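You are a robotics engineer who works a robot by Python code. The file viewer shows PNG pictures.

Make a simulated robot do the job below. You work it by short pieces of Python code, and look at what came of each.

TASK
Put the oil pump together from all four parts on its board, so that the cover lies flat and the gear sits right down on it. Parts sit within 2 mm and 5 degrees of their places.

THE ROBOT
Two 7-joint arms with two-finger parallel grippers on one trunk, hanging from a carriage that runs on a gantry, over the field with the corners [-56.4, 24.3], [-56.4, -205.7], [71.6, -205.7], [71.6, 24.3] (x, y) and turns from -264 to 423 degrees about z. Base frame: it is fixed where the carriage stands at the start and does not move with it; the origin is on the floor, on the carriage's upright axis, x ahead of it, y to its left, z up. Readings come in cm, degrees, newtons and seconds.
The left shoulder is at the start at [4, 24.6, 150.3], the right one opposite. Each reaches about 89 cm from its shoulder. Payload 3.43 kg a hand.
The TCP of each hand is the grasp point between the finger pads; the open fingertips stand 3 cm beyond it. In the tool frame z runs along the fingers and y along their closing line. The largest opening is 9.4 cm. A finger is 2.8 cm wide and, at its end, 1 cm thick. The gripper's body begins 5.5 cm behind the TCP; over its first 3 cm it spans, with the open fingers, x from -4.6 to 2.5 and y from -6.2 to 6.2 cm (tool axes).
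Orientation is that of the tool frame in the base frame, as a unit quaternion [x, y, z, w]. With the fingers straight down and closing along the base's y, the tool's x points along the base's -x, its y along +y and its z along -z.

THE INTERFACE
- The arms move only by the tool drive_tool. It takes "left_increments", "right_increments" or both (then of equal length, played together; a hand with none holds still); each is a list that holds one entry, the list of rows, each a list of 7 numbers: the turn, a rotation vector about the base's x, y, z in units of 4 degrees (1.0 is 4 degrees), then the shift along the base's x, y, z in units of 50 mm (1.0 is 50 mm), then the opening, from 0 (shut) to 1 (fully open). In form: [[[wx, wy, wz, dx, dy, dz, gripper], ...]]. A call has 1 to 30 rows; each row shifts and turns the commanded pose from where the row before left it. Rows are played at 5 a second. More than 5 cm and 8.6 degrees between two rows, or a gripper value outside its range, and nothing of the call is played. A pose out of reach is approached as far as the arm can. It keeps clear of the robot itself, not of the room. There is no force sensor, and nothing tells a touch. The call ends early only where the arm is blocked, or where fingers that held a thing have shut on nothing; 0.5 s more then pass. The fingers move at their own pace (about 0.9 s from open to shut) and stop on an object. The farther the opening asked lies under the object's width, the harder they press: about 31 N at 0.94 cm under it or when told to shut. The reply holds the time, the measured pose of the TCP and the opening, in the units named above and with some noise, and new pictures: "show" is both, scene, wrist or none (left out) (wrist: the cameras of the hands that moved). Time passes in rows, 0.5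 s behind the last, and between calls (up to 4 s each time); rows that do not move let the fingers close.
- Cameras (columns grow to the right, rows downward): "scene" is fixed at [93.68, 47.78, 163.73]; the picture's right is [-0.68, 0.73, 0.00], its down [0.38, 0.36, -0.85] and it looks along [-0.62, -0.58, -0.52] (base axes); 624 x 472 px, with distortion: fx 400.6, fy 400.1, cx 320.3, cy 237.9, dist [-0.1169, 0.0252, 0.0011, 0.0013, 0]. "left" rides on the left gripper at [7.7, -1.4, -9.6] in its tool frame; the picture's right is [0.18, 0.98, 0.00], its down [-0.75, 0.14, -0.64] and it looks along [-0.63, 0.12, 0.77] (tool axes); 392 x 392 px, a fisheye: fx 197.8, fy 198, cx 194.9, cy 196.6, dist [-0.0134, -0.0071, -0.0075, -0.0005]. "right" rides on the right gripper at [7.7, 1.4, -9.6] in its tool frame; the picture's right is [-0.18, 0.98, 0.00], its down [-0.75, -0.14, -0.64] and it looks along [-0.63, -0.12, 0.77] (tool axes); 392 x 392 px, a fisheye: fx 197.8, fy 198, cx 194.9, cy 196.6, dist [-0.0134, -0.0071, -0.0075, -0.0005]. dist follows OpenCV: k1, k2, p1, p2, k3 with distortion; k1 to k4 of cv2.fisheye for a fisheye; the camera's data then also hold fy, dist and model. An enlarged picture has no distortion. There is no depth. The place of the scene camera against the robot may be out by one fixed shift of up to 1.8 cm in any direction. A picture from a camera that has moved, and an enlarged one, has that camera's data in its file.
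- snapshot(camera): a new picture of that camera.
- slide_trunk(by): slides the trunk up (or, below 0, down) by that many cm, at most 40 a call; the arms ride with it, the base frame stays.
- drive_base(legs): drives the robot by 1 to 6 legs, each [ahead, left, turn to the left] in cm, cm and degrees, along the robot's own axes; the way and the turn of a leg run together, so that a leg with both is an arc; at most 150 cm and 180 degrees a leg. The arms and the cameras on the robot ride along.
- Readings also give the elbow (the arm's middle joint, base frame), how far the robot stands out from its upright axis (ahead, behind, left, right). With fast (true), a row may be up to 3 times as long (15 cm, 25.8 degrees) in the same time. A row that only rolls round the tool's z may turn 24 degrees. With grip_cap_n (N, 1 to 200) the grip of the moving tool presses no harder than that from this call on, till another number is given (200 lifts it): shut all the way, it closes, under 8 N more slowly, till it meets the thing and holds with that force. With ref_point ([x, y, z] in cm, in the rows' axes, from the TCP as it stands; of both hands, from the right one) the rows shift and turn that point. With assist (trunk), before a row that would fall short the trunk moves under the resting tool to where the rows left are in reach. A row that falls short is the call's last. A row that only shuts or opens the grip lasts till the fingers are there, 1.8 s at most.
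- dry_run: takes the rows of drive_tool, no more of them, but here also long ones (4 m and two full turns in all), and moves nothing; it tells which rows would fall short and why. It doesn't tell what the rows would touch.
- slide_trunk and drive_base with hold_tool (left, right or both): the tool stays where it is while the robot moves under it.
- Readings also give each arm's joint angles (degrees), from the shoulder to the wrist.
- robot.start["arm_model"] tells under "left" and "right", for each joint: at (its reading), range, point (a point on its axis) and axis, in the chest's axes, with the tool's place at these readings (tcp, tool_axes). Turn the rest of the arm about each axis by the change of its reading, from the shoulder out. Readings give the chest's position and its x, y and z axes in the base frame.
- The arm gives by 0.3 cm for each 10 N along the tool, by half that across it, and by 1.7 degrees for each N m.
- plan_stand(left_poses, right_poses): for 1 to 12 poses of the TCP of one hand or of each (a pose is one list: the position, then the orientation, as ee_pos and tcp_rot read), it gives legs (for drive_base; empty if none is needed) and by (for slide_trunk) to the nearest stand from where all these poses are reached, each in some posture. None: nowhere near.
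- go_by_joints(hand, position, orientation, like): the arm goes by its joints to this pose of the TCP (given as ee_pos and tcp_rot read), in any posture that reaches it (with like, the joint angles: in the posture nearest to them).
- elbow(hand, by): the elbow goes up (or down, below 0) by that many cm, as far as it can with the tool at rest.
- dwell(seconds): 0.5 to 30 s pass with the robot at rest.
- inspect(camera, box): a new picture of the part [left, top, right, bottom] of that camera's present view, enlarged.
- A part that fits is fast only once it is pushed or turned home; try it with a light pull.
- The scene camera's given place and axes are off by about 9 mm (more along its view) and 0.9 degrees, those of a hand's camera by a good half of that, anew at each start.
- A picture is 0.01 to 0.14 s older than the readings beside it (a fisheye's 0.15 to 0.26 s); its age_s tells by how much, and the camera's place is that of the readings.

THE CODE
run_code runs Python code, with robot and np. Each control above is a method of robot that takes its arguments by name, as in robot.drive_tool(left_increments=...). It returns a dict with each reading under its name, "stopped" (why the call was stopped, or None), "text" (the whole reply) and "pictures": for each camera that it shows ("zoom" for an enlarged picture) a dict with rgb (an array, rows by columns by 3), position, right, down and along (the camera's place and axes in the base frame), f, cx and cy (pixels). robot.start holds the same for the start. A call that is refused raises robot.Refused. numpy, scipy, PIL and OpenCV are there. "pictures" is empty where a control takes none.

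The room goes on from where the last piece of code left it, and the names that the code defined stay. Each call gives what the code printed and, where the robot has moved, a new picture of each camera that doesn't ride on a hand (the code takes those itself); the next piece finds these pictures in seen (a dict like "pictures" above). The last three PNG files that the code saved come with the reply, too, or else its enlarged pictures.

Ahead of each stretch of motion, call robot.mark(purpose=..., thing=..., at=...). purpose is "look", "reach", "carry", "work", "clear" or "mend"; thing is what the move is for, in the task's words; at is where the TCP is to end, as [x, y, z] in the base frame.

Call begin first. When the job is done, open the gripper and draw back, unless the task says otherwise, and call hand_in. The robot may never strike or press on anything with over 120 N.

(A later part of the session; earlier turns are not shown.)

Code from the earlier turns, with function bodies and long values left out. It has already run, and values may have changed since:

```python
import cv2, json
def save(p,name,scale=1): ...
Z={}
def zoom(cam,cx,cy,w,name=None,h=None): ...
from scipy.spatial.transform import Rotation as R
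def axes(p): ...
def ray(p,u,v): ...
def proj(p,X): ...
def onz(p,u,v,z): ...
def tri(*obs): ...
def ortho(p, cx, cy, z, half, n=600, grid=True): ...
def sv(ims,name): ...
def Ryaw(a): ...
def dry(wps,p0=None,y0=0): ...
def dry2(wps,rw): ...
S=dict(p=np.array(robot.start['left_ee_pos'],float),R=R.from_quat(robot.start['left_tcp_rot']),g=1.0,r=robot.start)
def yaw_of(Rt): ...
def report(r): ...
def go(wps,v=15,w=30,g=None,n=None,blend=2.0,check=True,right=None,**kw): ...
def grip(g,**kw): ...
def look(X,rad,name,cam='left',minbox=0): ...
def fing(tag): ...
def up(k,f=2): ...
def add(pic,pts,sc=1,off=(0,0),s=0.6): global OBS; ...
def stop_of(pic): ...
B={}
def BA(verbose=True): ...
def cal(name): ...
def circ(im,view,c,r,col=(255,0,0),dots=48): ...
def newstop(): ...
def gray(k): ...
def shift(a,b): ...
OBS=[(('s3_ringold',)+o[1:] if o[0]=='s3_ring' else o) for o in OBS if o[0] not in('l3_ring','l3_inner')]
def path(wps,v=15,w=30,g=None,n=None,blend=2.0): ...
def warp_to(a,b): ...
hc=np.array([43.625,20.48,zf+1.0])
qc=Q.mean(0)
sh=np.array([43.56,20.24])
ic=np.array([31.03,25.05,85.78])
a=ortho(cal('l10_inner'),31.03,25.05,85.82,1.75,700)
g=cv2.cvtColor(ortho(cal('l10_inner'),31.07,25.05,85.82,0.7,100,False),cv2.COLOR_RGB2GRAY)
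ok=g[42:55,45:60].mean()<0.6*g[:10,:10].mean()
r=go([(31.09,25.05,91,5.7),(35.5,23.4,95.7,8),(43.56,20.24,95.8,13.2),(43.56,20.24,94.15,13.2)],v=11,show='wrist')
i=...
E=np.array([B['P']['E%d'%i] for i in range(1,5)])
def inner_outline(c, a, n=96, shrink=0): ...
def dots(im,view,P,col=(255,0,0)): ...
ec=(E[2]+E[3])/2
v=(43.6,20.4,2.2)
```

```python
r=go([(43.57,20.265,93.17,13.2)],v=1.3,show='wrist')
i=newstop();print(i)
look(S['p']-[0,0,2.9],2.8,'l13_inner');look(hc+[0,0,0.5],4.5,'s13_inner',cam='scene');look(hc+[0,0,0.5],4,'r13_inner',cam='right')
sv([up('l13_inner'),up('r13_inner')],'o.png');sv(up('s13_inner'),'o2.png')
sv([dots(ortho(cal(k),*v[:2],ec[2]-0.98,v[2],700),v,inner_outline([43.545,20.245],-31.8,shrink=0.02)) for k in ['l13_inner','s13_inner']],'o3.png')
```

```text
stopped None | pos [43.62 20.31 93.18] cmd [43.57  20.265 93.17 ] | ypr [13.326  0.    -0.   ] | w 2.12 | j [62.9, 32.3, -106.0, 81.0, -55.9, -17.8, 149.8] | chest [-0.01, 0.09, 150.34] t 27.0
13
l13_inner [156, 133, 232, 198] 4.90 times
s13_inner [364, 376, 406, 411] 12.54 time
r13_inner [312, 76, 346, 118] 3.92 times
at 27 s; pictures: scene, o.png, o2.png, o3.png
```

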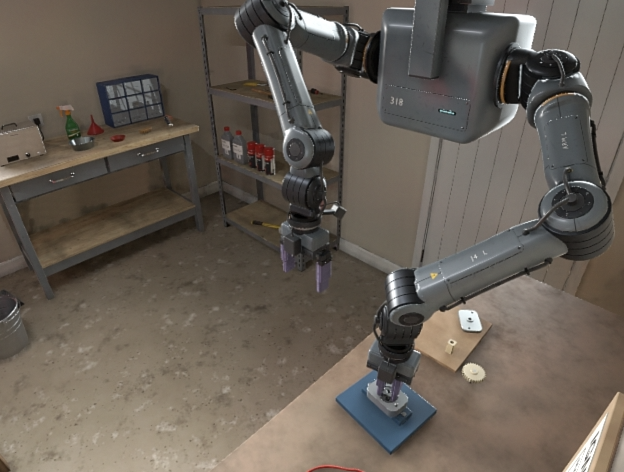

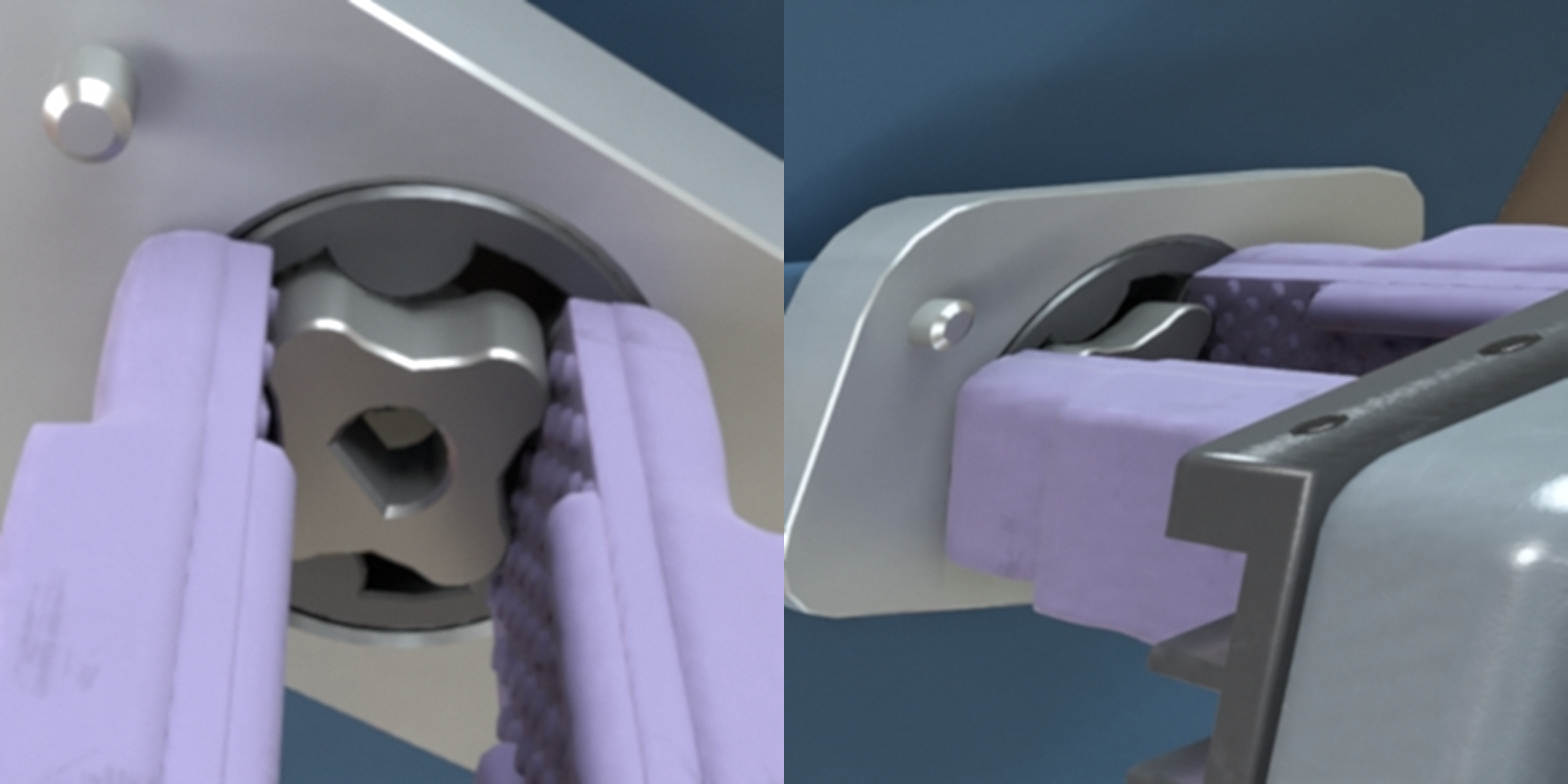

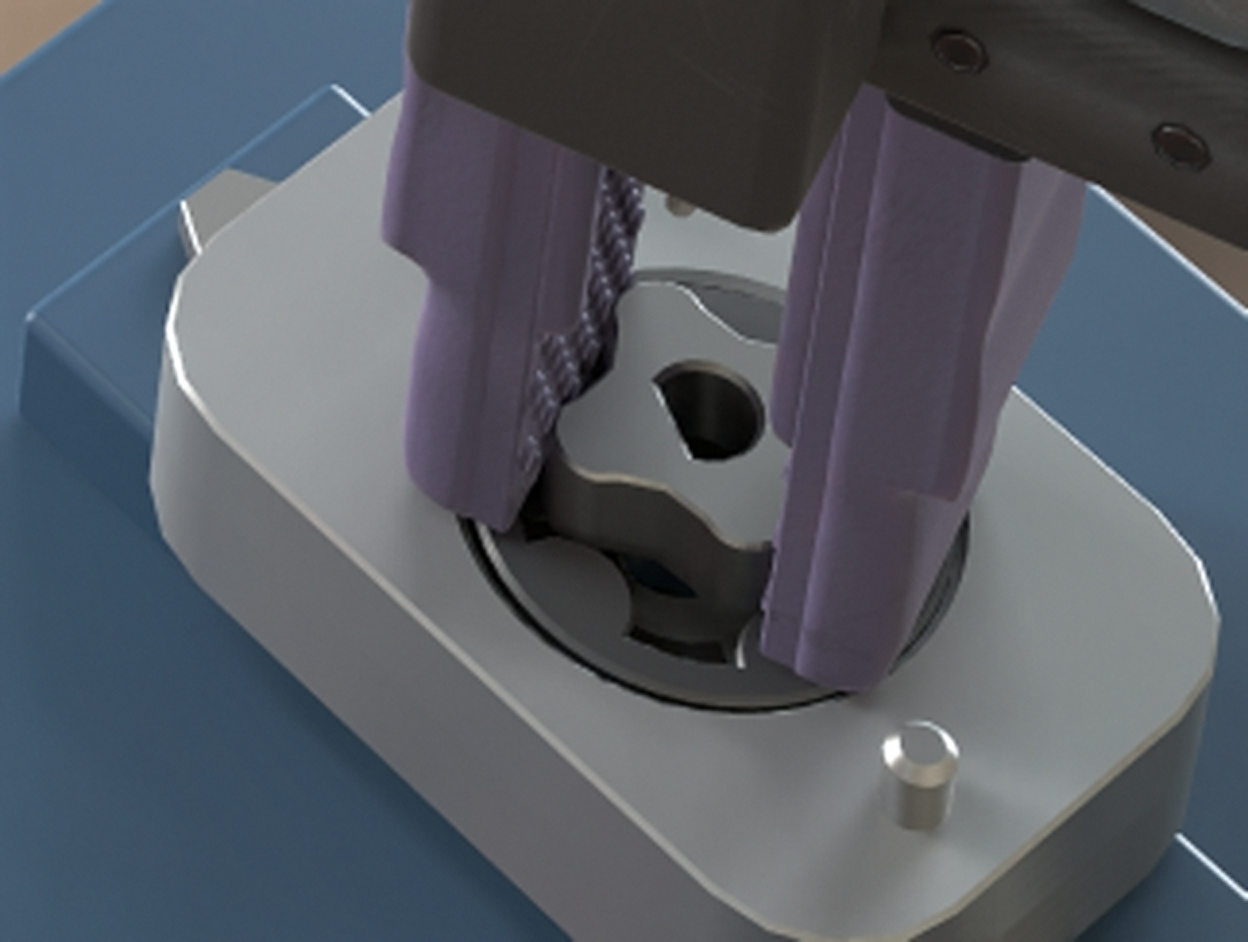

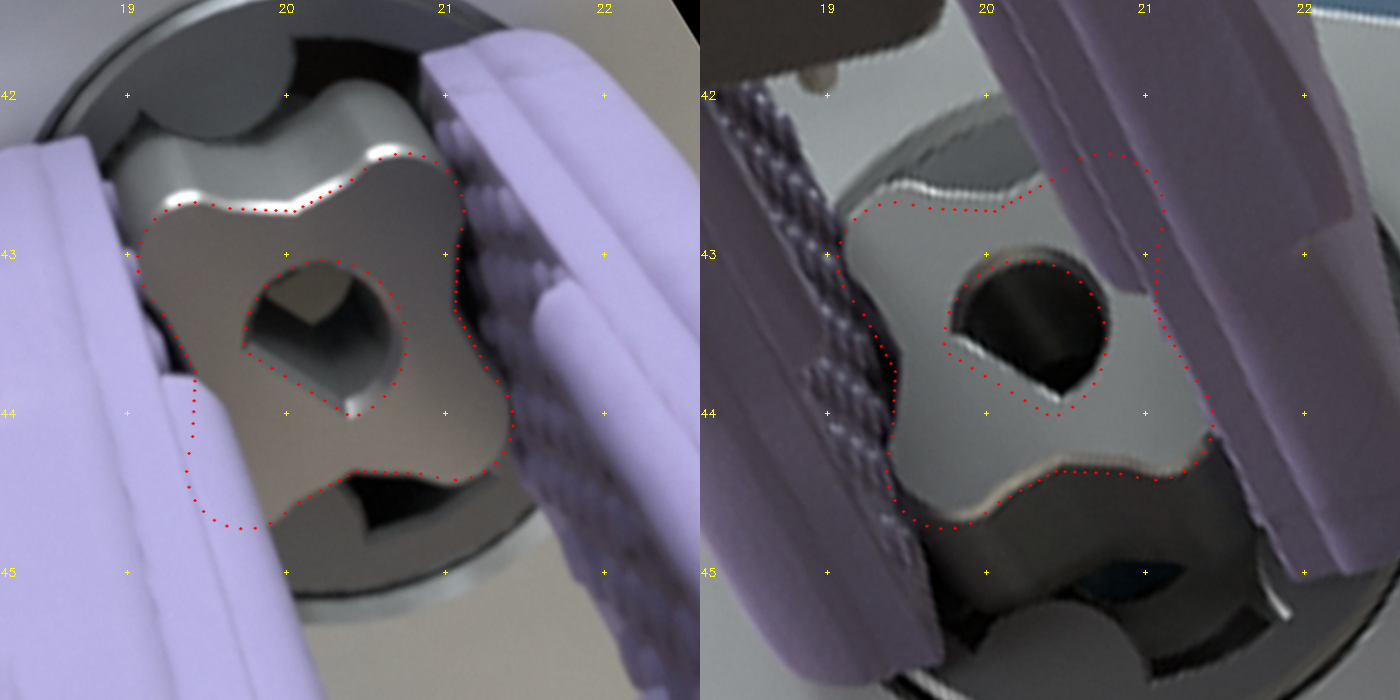

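```python
add('l13_inner',dict(PA=(87,126),Q0=(326,247),Q1=(477,242),Q6=(360,592),F1=(327,443),F2=(385,520),F3=(379,554),F4=(415,370)),2,s=0.8)
add('s13_inner',dict(F1=(652,381),F2=(696,462),PB=(924,740)),2,s=1)
add('s13_inner',dict(F3=(674,492),F4=(742,339)),2,s=2)
BA(False);print(B['D'][-2:])
F=np.array([B['P']['F%d'%i] for i in range(1,5)]);E=np.array([B['P']['E%d'%i] for i in range(1,5)]);print(F-E)
```

```text
[[ 0.035 -0.018  0.018 -0.031 -0.049  0.053]
 [-0.011  0.035  0.012 -0.016 -0.075  0.024]]
[[-0.058  0.085 -0.943]
 [-0.055  0.081 -0.947]
 [-0.06   0.069 -0.956]
 [-0.056  0.074 -0.947]]
at 27 s; pictures: none, as the robot has not moved
```

```python
S['r']=robot.dwell(seconds=0.5)
i=newstop();print(i)
look(S['p']-[0,0,2.9],2.8,'l14_inner');look(hc+[0,0,0.5],4.5,'s14_inner',cam='scene')
def track(a,b,names,win=14,rename=None,s=None):
    # carry picked points of picture a over to picture b (nearly the same view)
    w=cv2.cvtColor(warp_to(a,b),cv2.COLOR_RGB2GRAY).astype(np.float32);g=gray(b);k=Z[b]['f']/Z[a]['f'];out={}
    for o in [o for o in OBS if o[0]==a and o[1] in names]:
        u=(o[2]-Z[a]['cx'])*k+Z[b]['cx'];vv=(o[3]-Z[a]['cy'])*k+Z[b]['cy']
        t=cv2.getRectSubPix(w,(2*win+1,2*win+1),(u,vv));big=cv2.getRectSubPix(g,(2*win+25,2*win+25),(u,vv))
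        m=cv2.matchTemplate(big,t,cv2.TM_CCOEFF_NORMED);m=cv2.resize(m,None,fx=10,fy=10,interpolation=cv2.INTER_CUBIC);_,mx,_,loc=cv2.minMaxLoc(m)
        d=(np.array(loc)+.5)/10-.5-12;print('  ',o[1],d,round(mx,2))
        add(b,{(rename or {}).get(o[1],o[1]):(u+d[0],vv+d[1])},s=s or o[4])
rn={'F%d'%i:'G%d'%i for i in range(1,5)}
track('l13_inner','l14_inner',['PA','Q0','Q1','Q6',*rn],rename=rn);track('s13_inner','s14_inner',['PB',*rn],rename=rn)
BA(False);print(B['D'][-3:])
G=np.array([B['P']['G%d'%i] for i in range(1,5)]);E=np.array([B['P']['E%d'%i] for i in range(1,5)]);print(G-E)
```

```text
14
l14_inner [156, 133, 232, 198] 4.90 times
s14_inner [364, 376, 406, 411] 12.54 time
   PA [0.85 0.35] 1.0
   Q0 [0.65 0.15] 0.99
   Q1 [0.65 0.35] 1.0
   Q6 [0.55 0.35] 1.0
   F1 [-0.35  0.25] 1.0
   F2 [ 0.15 -0.15] 1.0
   F3 [0.55 0.25] 1.0
   F4 [0.35 0.15] 1.0
   F1 [0.25 0.25] 1.0
   F2 [-0.35 -0.25] 1.0
   PB [-0.25 -0.25] 1.0
   F3 [0.45 0.35] 1.0
   F4 [0.35 0.25] 1.0
[[ 0.033 -0.019  0.022 -0.029 -0.039  0.056]
 [-0.008  0.035  0.002 -0.017 -0.069  0.02 ]
 [-0.009  0.029 -0.003 -0.02  -0.084  0.01 ]]
[[-0.056  0.079 -0.95 ]
 [-0.061  0.073 -0.953]
 [-0.062  0.071 -0.964]
 [-0.058  0.073 -0.954]]
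at 28 s; pictures: scene, 249_zoom.png, 251_zoom.png
```

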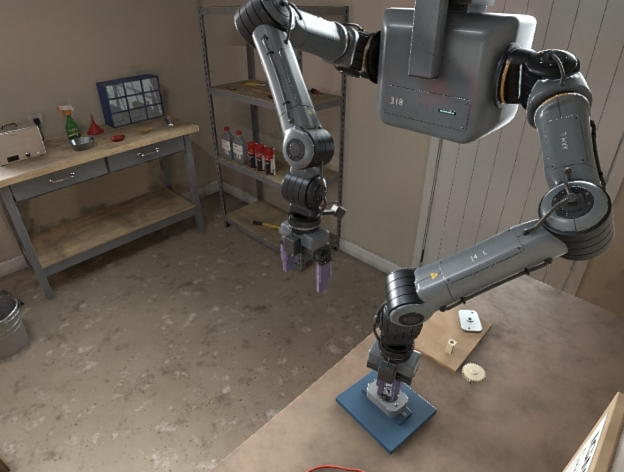

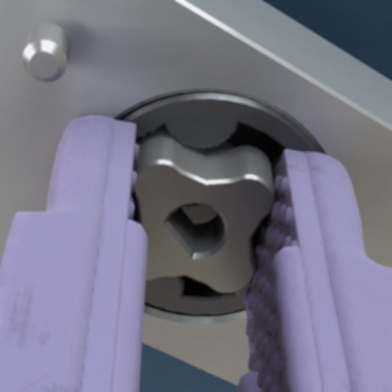

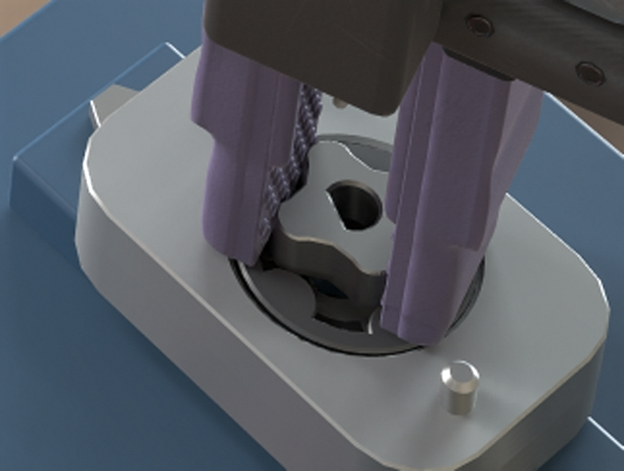

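```python
r=go([(43.63,20.225,93.14,13.2)],v=1,n=2)
i=newstop();print(i)
look(S['p']-[0,0,2.9],2.8,'l15_inner');look(hc+[0,0,0.5],4.5,'s15_inner',cam='scene')
rn={'G%d'%i:'H%d'%i for i in range(1,5)}
track('l14_inner','l15_inner',['PA','Q0','Q1','Q6',*rn],rename=rn,win=10);track('s14_inner','s15_inner',['PB',*rn],rename=rn)
BA(False);print(B['D'][-3:])
H=np.array([B['P']['H%d'%i] for i in range(1,5)]);E=np.array([B['P']['E%d'%i] for i in range(1,5)]);d=(H-E).mean(0);err=np.array([43.535,20.215])+d[:2]-[43.545,20.245];print(d,err)
if np.linalg.norm(err)<0.06:
    robot.mark(purpose='clear',thing='inner rotor',at=[43.63,20.22,93.14])
    r=grip(0.31)
    i=newstop();print(i)
    look(hc,2.8,'l16_inner');look(hc+[0,0,0.5],4.5,'s16_inner',cam='scene');look(hc+[0,0,0.5],4,'r16_inner',cam='right')
    sv([up('l16_inner'),up('r16_inner')],'o.png');sv(up('s16_inner'),'o2.png')
look([5,22.3,86.7],6,'s16_cover',cam='scene')
sv(ortho(cal('s16_cover'),5,22.3,86.7,6,900),'o3.png')
```

```text
stopped None | pos [43.64 20.32 93.18] cmd [43.63  20.225 93.14 ] | ypr [13.326  0.114 -0.013] | w 2.12 | j [62.9, 32.2, -106.0, 80.9, -55.9, -17.7, 149.8] | chest [-0.02, 0.11, 150.35] t 28.2
15
l15_inner [156, 133, 231, 198] 4.97 times
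s15_inner [364, 376, 406, 411] 12.54 time
   PA [-0.15 -1.35] 1.0
   Q0 [-0.45 -0.35] 0.99
   Q1 [ 0.35 -0.75] 1.0
   Q6 [ 0.35 -0.35] 1.0
   G1 [0.35 0.25] 0.99
   G2 [0.25 0.25] 1.0
   G3 [0.45 0.35] 1.0
   G4 [0.45 0.25] 1.0
   G1 [-0.35  0.55] 1.0
   G2 [-0.15  0.65] 0.99
   PB [-0.25 -0.25] 1.0
   G3 [-0.55  0.55] 1.0
   G4 [-0.65  0.45] 0.99
[[-0.004  0.032 -0.005 -0.019 -0.055  0.023]
 [-0.003  0.028 -0.014 -0.024 -0.072  0.012]
 [-0.031  0.073 -0.023 -0.018 -0.075  0.005]]
[-0.049  0.076 -0.959] [-0.059  0.046]
s16_cover [447, 305, 491, 335] 13.33 time
at 28 s; pictures: scene, o3.png
```

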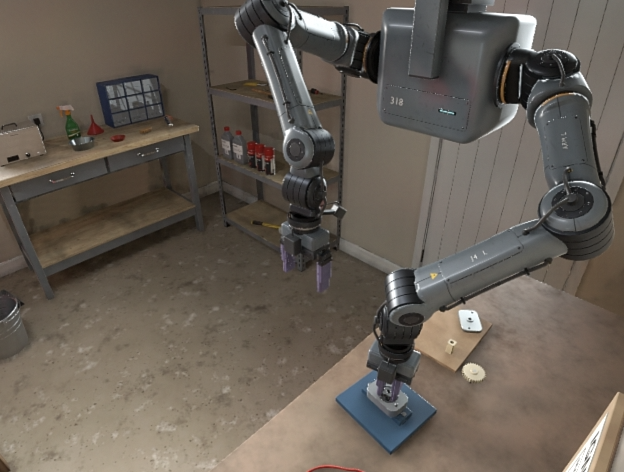

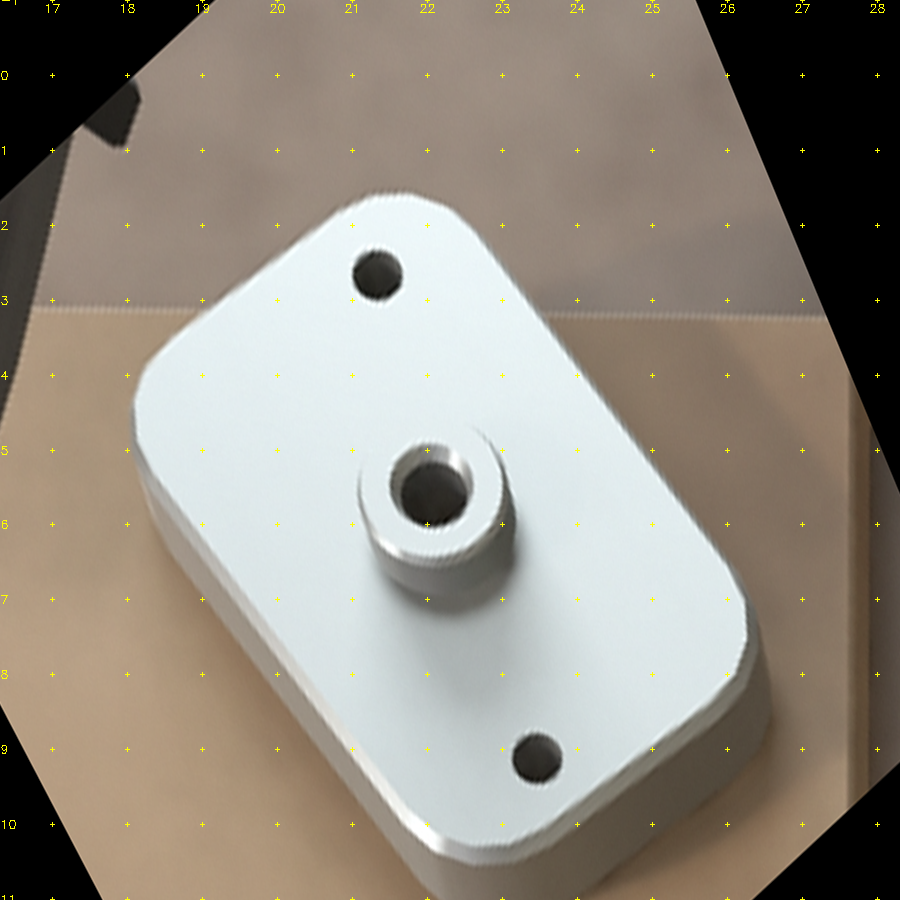

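```python
r=go([(43.69,20.175,93.16,13.2)],v=1,n=2)
i=newstop();print(i)
look(S['p']-[0,0,2.9],2.8,'l16_inner');look(hc+[0,0,0.5],4.5,'s16_inner',cam='scene')
rn={'H%d'%i:'I%d'%i for i in range(1,5)}
track('l15_inner','l16_inner',['PA','Q0','Q1','Q6',*rn],rename=rn,win=10);track('s15_inner','s16_inner',['PB',*rn],rename=rn)
BA(False);print(B['D'][-3:])
H=np.array([B['P']['I%d'%i] for i in range(1,5)]);E=np.array([B['P']['E%d'%i] for i in range(1,5)]);d=(H-E).mean(0);err=np.array([43.535,20.215])+d[:2]-[43.545,20.245];print(d,err)
if np.linalg.norm(err)<0.05:
    robot.mark(purpose='clear',thing='inner rotor',at=[43.69,20.18,93.16])
    r=grip(0.31)
    i=newstop();print(i)
    look(hc,2.8,'l17_inner');look(hc+[0,0,0.5],4.5,'s17_inner',cam='scene');look(hc+[0,0,0.5],4,'r17_inner',cam='right')
    sv([up('l17_inner'),up('r17_inner')],'o.png');sv(up('s17_inner'),'o2.png')
```

```text
stopped None | pos [43.63 20.14 93.24] cmd [43.69  20.175 93.16 ] | ypr [13.326  0.    -0.   ] | w 2.12 | j [62.9, 32.2, -105.9, 80.8, -55.9, -17.8, 149.8] | chest [-0.01, 0.09, 150.33] t 28.9
16
l16_inner [158, 134, 233, 197] 4.98 times
s16_inner [364, 376, 406, 411] 12.54 time
   PA [ 3.35 -1.35] 1.0
   Q0 [ 3.35 -0.65] 0.99
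   Q1 [ 3.25 -1.25] 1.0
   Q6 [ 2.55 -0.65] 1.0
   H1 [0.25 0.05] 1.0
   H2 [-0.05  0.45] 1.0
   H3 [2.75 1.25] 1.0
   H4 [0.45 0.35] 1.0
   H1 [-6.65 -0.45] 1.0
   H2 [-6.65 -0.45] 1.0
   PB [-0.25 -0.25] 1.0
   H3 [-6.65 -0.45] 1.0
   H4 [-6.45 -0.25] 0.99
[[ 0.006  0.024 -0.023 -0.021 -0.06   0.011]
 [-0.02   0.07  -0.036 -0.009 -0.061 -0.004]
 [-0.04   0.074 -0.058  0.002 -0.054 -0.021]]
[-0.007  0.032 -0.956] [-0.017  0.002]
stopped None | pos [43.63 20.14 93.24] cmd [43.69  20.175 93.16 ] | ypr [13.326  0.    -0.   ] | w 2.89 | j [62.9, 32.2, -105.9, 80.8, -55.9, -17.8, 149.8] | chest [-0.01, 0.09, 150.34] t 29.9
17
l17_inner [163, 134, 236, 197] 5.12 times
s17_inner [364, 376, 406, 411] 12.54 time
r17_inner [312, 76, 346, 118] 3.92 times
at 30 s; pictures: scene, o.png, o2.png
```

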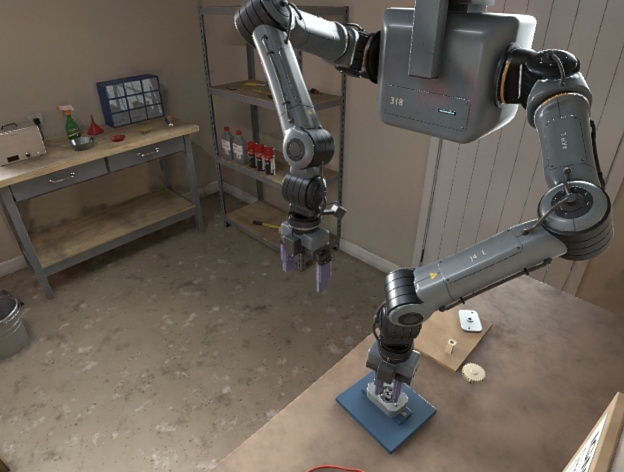

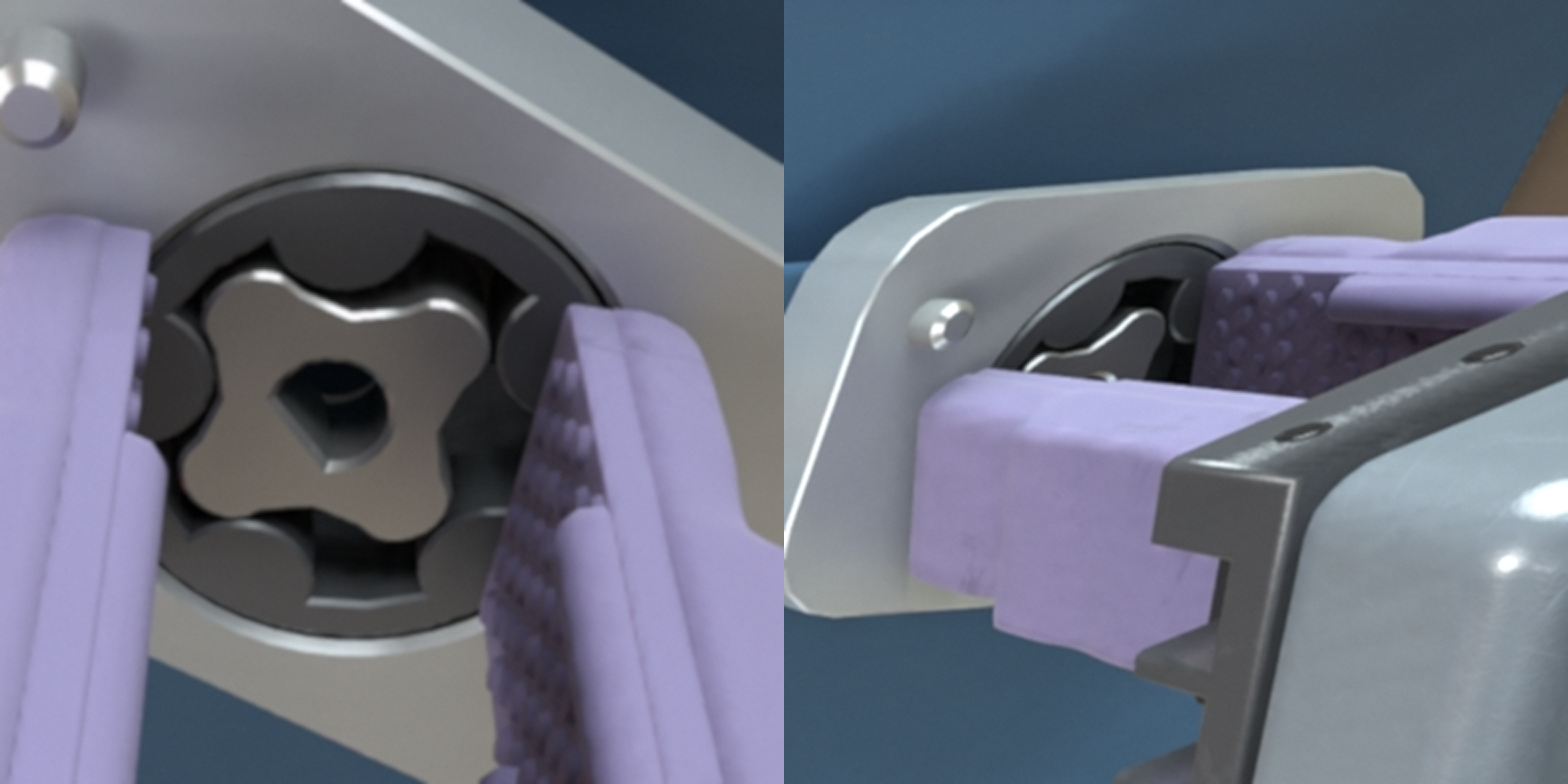

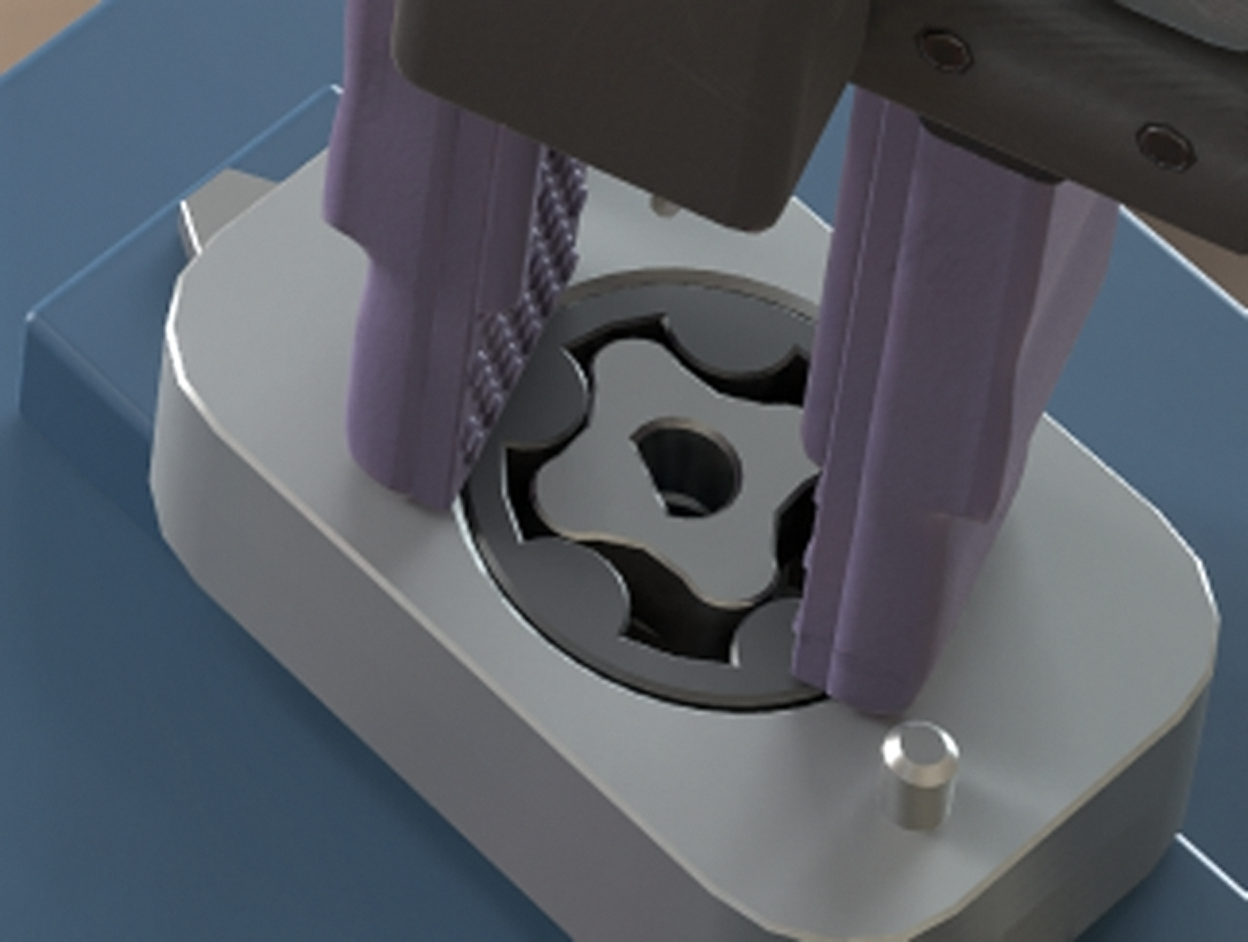

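```python
add('l17_inner',dict(PA=(30,114),Q0=(269,236),Q1=(426,229),Q2=(536,296),Q5=(423,603),Q6=(303,605),J1=(269,397),J2=(325,474),J3=(318,507),J4=(355,321)),2,s=0.8)
add('s17_inner',dict(J1=(628,438),J2=(670,519),PB=(924,740)),2,s=1);add('s17_inner',dict(J3=(648,547),J4=(718,396)),2,s=2)
BA(False);print(B['D'][-2:])
J=np.array([B['P']['J%d'%i] for i in range(1,5)]);print(J,np.degrees(np.arctan2(*(J[1]-J[0])[1::-1]))-90,np.degrees(np.arctan2(*(J[2]-J[3])[1::-1]))-45)
look([43.55,20.25,90.05],1.6,'l17_D')
robot.mark(purpose='reach',thing='cover',at=[6.0,22.3,89.1])
r=go([(43.69,20.175,96.3,13.2),(8,22.2,96.3,-53),(6.0,22.25,92.0,-53)],v=15,w=35,g=1.0,show='wrist')
if r:
    i=newstop();print(i)
    cc=np.array([6,22.25,86.7])
    look(cc,5.5,'l18_cover');look(cc,6,'s18_cover',cam='scene');look(hc,3,'s18_inner',cam='scene');look(hc,3,'r18_inner',cam='right')
    sv([dots(ortho(cal(k),43.55,20.25,90.06,1.6,500),(43.55,20.25,1.6),inner_outline([43.545,20.245],-31.8,shrink=0.02)) for k in ['l17_D','s18_inner','r18_inner']],'o.png')
    sv(up('l18_cover'),'o2.png');sv(up('s18_cover'),'o3.png')
```

```text
[[-0.052  0.06  -0.017  0.014 -0.031 -0.013]
 [-0.061  0.053  0.016  0.035  0.005 -0.003]]
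[[43.617 19.713 90.045]
 [44.063 20.394 90.054]
 [44.377 20.461 90.046]
 [42.754 20.052 90.063]] -33.208449432043885 -30.84668307167631
l17_D [176, 147, 219, 183] 7.39 times
stopped None | pos [ 5.94 22.18 92.19] cmd [ 6.   22.25 92.  ] | ypr [-52.874  -0.051   0.103] | w 9.39 | j [36.5, 53.8, -125.0, 122.1, -13.2, -60.1, 68.6] | chest [-0.0, 0.09, 150.37] t 34.2
18
l18_cover [132, 89, 258, 202] 2.66 times
s18_cover [445, 306, 490, 337] 13.04 time
s18_inner [371, 382, 399, 406] 13.76 time
r18_inner [315, 81, 341, 112] 5.34 times
at 34 s; pictures: scene, o.png, o2.png, o3.png
```

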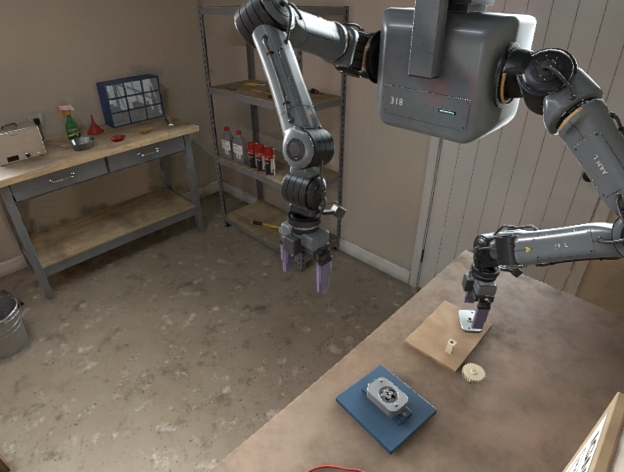

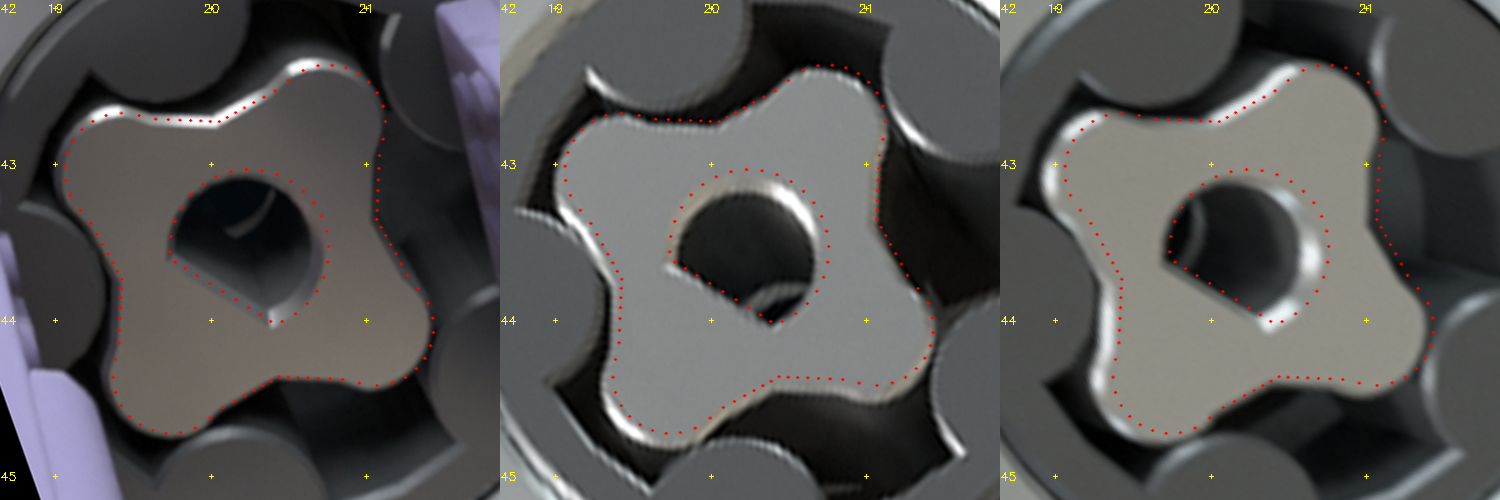

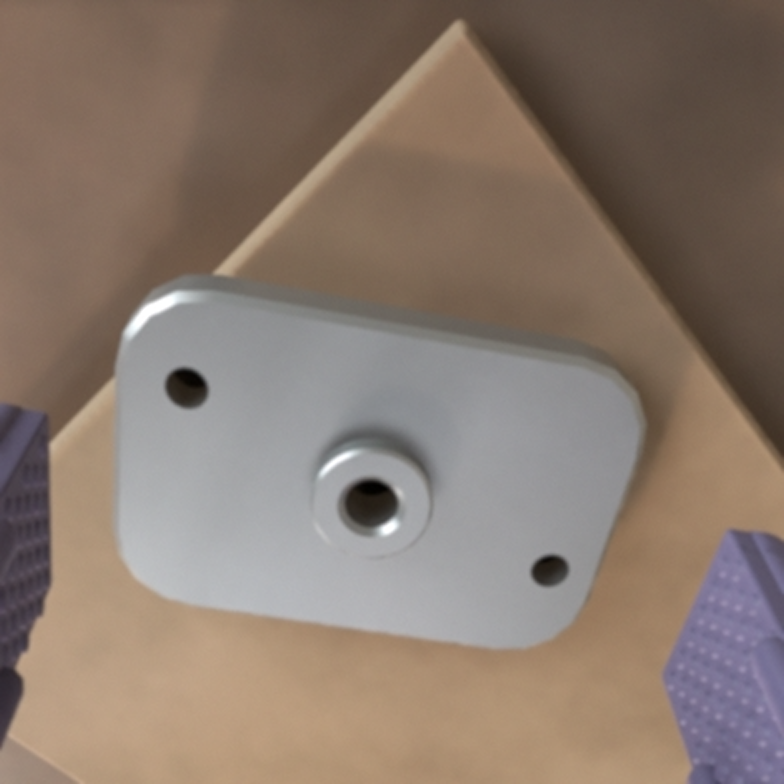

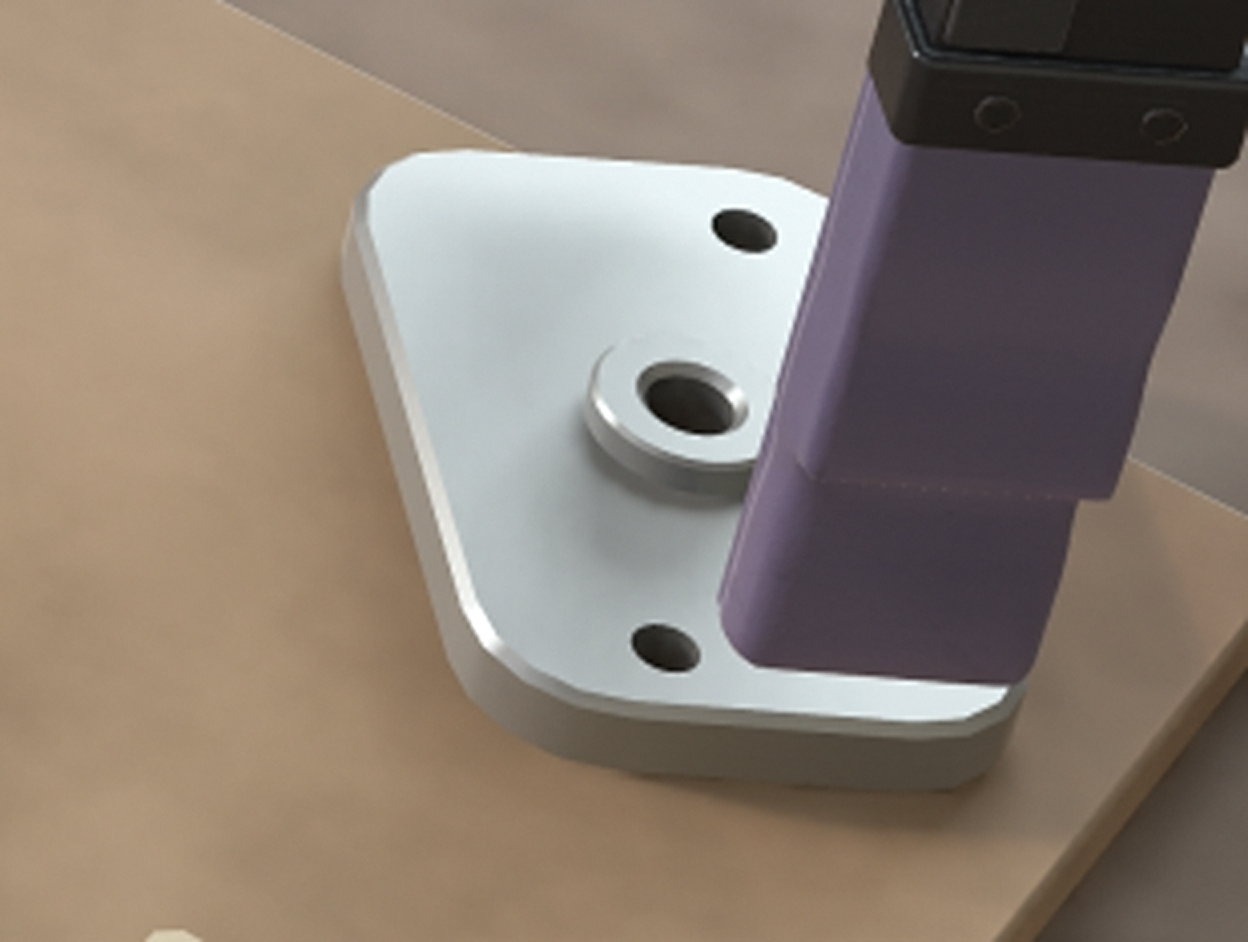

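```python
add('l18_cover',dict(U1=(186.5,387.5),U2=(549.5,570.5),U3=(370.5,508)),2,s=0.5)
add('s18_cover',dict(U1=(744,231),U2=(665.5,647.5),U3=(692,398)),2,s=0.7)
BA(False);print(B['x'][:20],B['D'][-1:])
U=np.array([B['P']['U%d'%i] for i in (1,2,3)]);print(U,np.linalg.norm(U[1]-U[0]),np.degrees(np.arctan2(*(U[1]-U[0])[1::-1])))
PA,PB=B['P']['PA'],B['P']['PB'];print(PA,PB,np.linalg.norm(PB-PA),np.degrees(np.arctan2(*(PB-PA)[1::-1])))
def rel(a,b,c):
    d=(b-a)[:2];d=d/np.linalg.norm(d);q=np.array(c)[:2]-(a+b)[:2]/2;return q@d,q@[-d[1],d[0]]
print('boss vs holes',rel(*U),'shaft vs pins',rel(PA,PB,[43.55,20.24]))
sv([ortho(cal(k),6,22.3,U[:2,2].mean(),5.5,770) for k in ['l18_cover','s16_cover']],'o.png')
```

```text
[ 0.296 -0.169 -0.666 -0.523  0.222 -0.294 -0.216 -1.488 -0.179  0.577 -0.126  0.039  0.376 -0.073 -0.312  0.306 -0.624 -0.141  1.375  0.078] [[-0.048  0.109 -0.016  0.036  0.007  0.015]]
[[ 2.71  21.263 86.805]
 [ 9.084 23.378 86.758]
 [ 5.94  22.094 87.186]] 6.715542992079442 18.356084395059725
[41.855 17.311 90.801] [44.841 23.355 90.816] 6.741265110204333 63.71113389992256
boss vs holes (np.float64(-0.030014392977874196), np.float64(-0.22877413791300677)) shaft vs pins (np.float64(0.005681965075081799), np.float64(-0.22244242133004863))
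at 34 s; pictures: o.png
```

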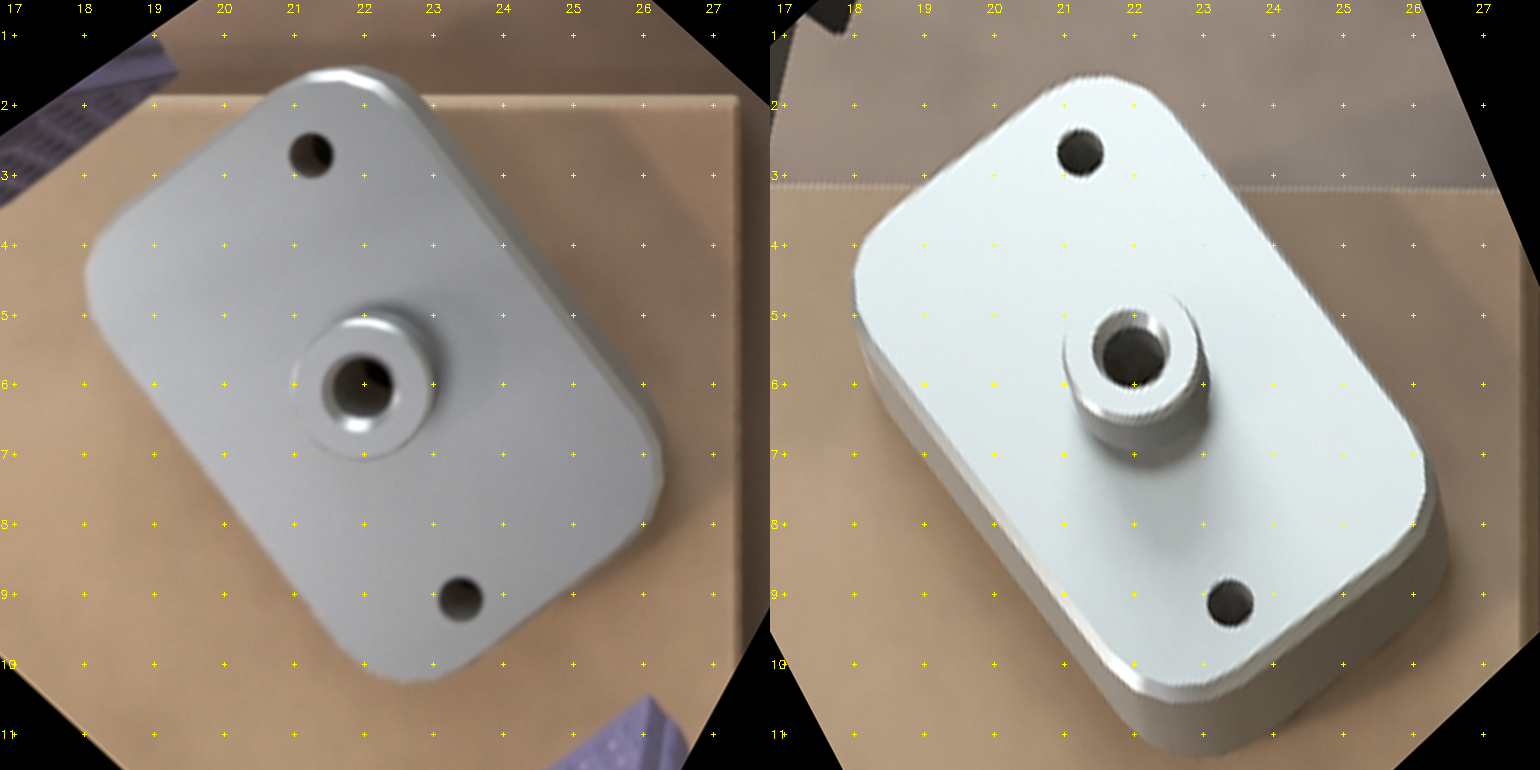

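```python
r=go([(5.99,22.0,90.8,-53),(5.99,22.0,89.15,-53)],v=4,blend=0.5)
i=newstop();print(i)
look(cc,5.5,'l19_cover')
a=ortho(cal('l19_cover'),6,22.3,86.77,5.5,770)
g=cv2.cvtColor(ortho(cal('l19_cover'),*U[2],0.8,100,False),cv2.COLOR_RGB2GRAY)
ok=g[42:58,42:58].mean()<0.4*g[:10,:10].mean() and not r['stopped'];print('centred',ok)
if ok:
    r=grip(0.0,grip_cap_n=25)
    i=newstop();print(i)
    look(cc,5.5,'l20_cover');look(cc,6,'s20_cover',cam='scene')
    sv([a,ortho(cal('l20_cover'),6,22.3,86.77,5.5,770)],'o.png');sv(up('s20_cover'),'o2.png')
else: sv(a,'o.png')
```

```text
stopped None | pos [ 6.03 22.07 89.13] cmd [ 5.99 22.   89.15] | ypr [-52.874   0.001   0.256] | w 9.39 | j [34.5, 50.6, -124.7, 116.3, -11.1, -57.7, 67.8] | chest [-0.01, 0.09, 150.37] t 35.7
19
l19_cover [122, 92, 268, 221] 2.28 times
centred False
at 36 s; pictures: scene, o.png
```

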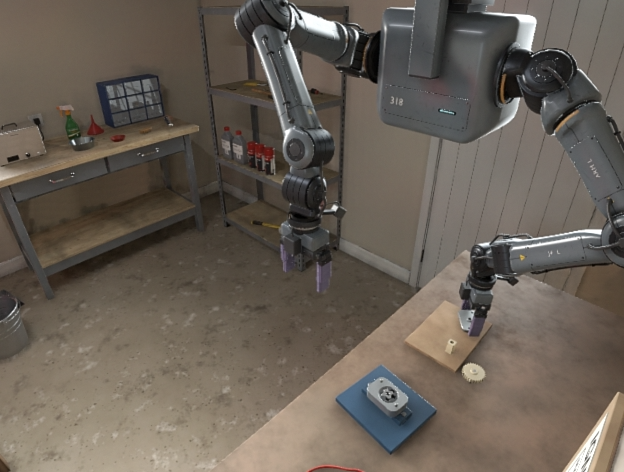

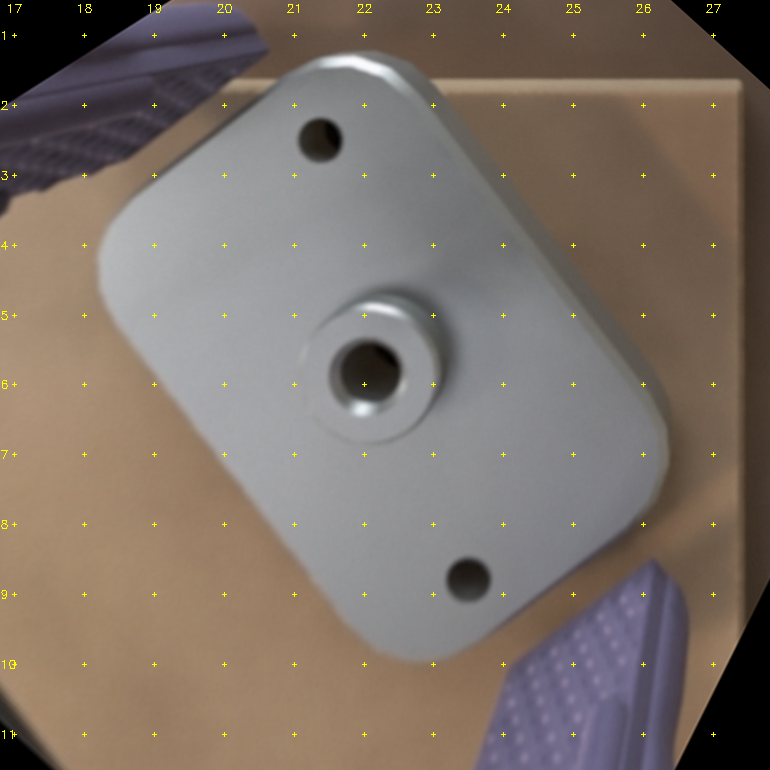

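```python
r=grip(0.0,grip_cap_n=25)
i=newstop();print(i)
look(cc,5.5,'l20_cover');look(cc,6,'s20_cover',cam='scene')
sv(up('l20_cover'),'o.png');sv(up('s20_cover'),'o2.png')
```

```text
stopped None | pos [ 6.08 21.96 89.26] cmd [ 5.99 22.   89.15] | ypr [-52.874   0.001   0.256] | w 8.33 | j [34.4, 50.5, -124.7, 116.3, -11.1, -57.8, 67.8] | chest [-0.02, 0.09, 150.37] t 37.1
20
l20_cover [123, 93, 270, 222] 2.27 times
s20_cover [445, 306, 490, 337] 13.04 time
at 37 s; pictures: scene, o.png, o2.png
```

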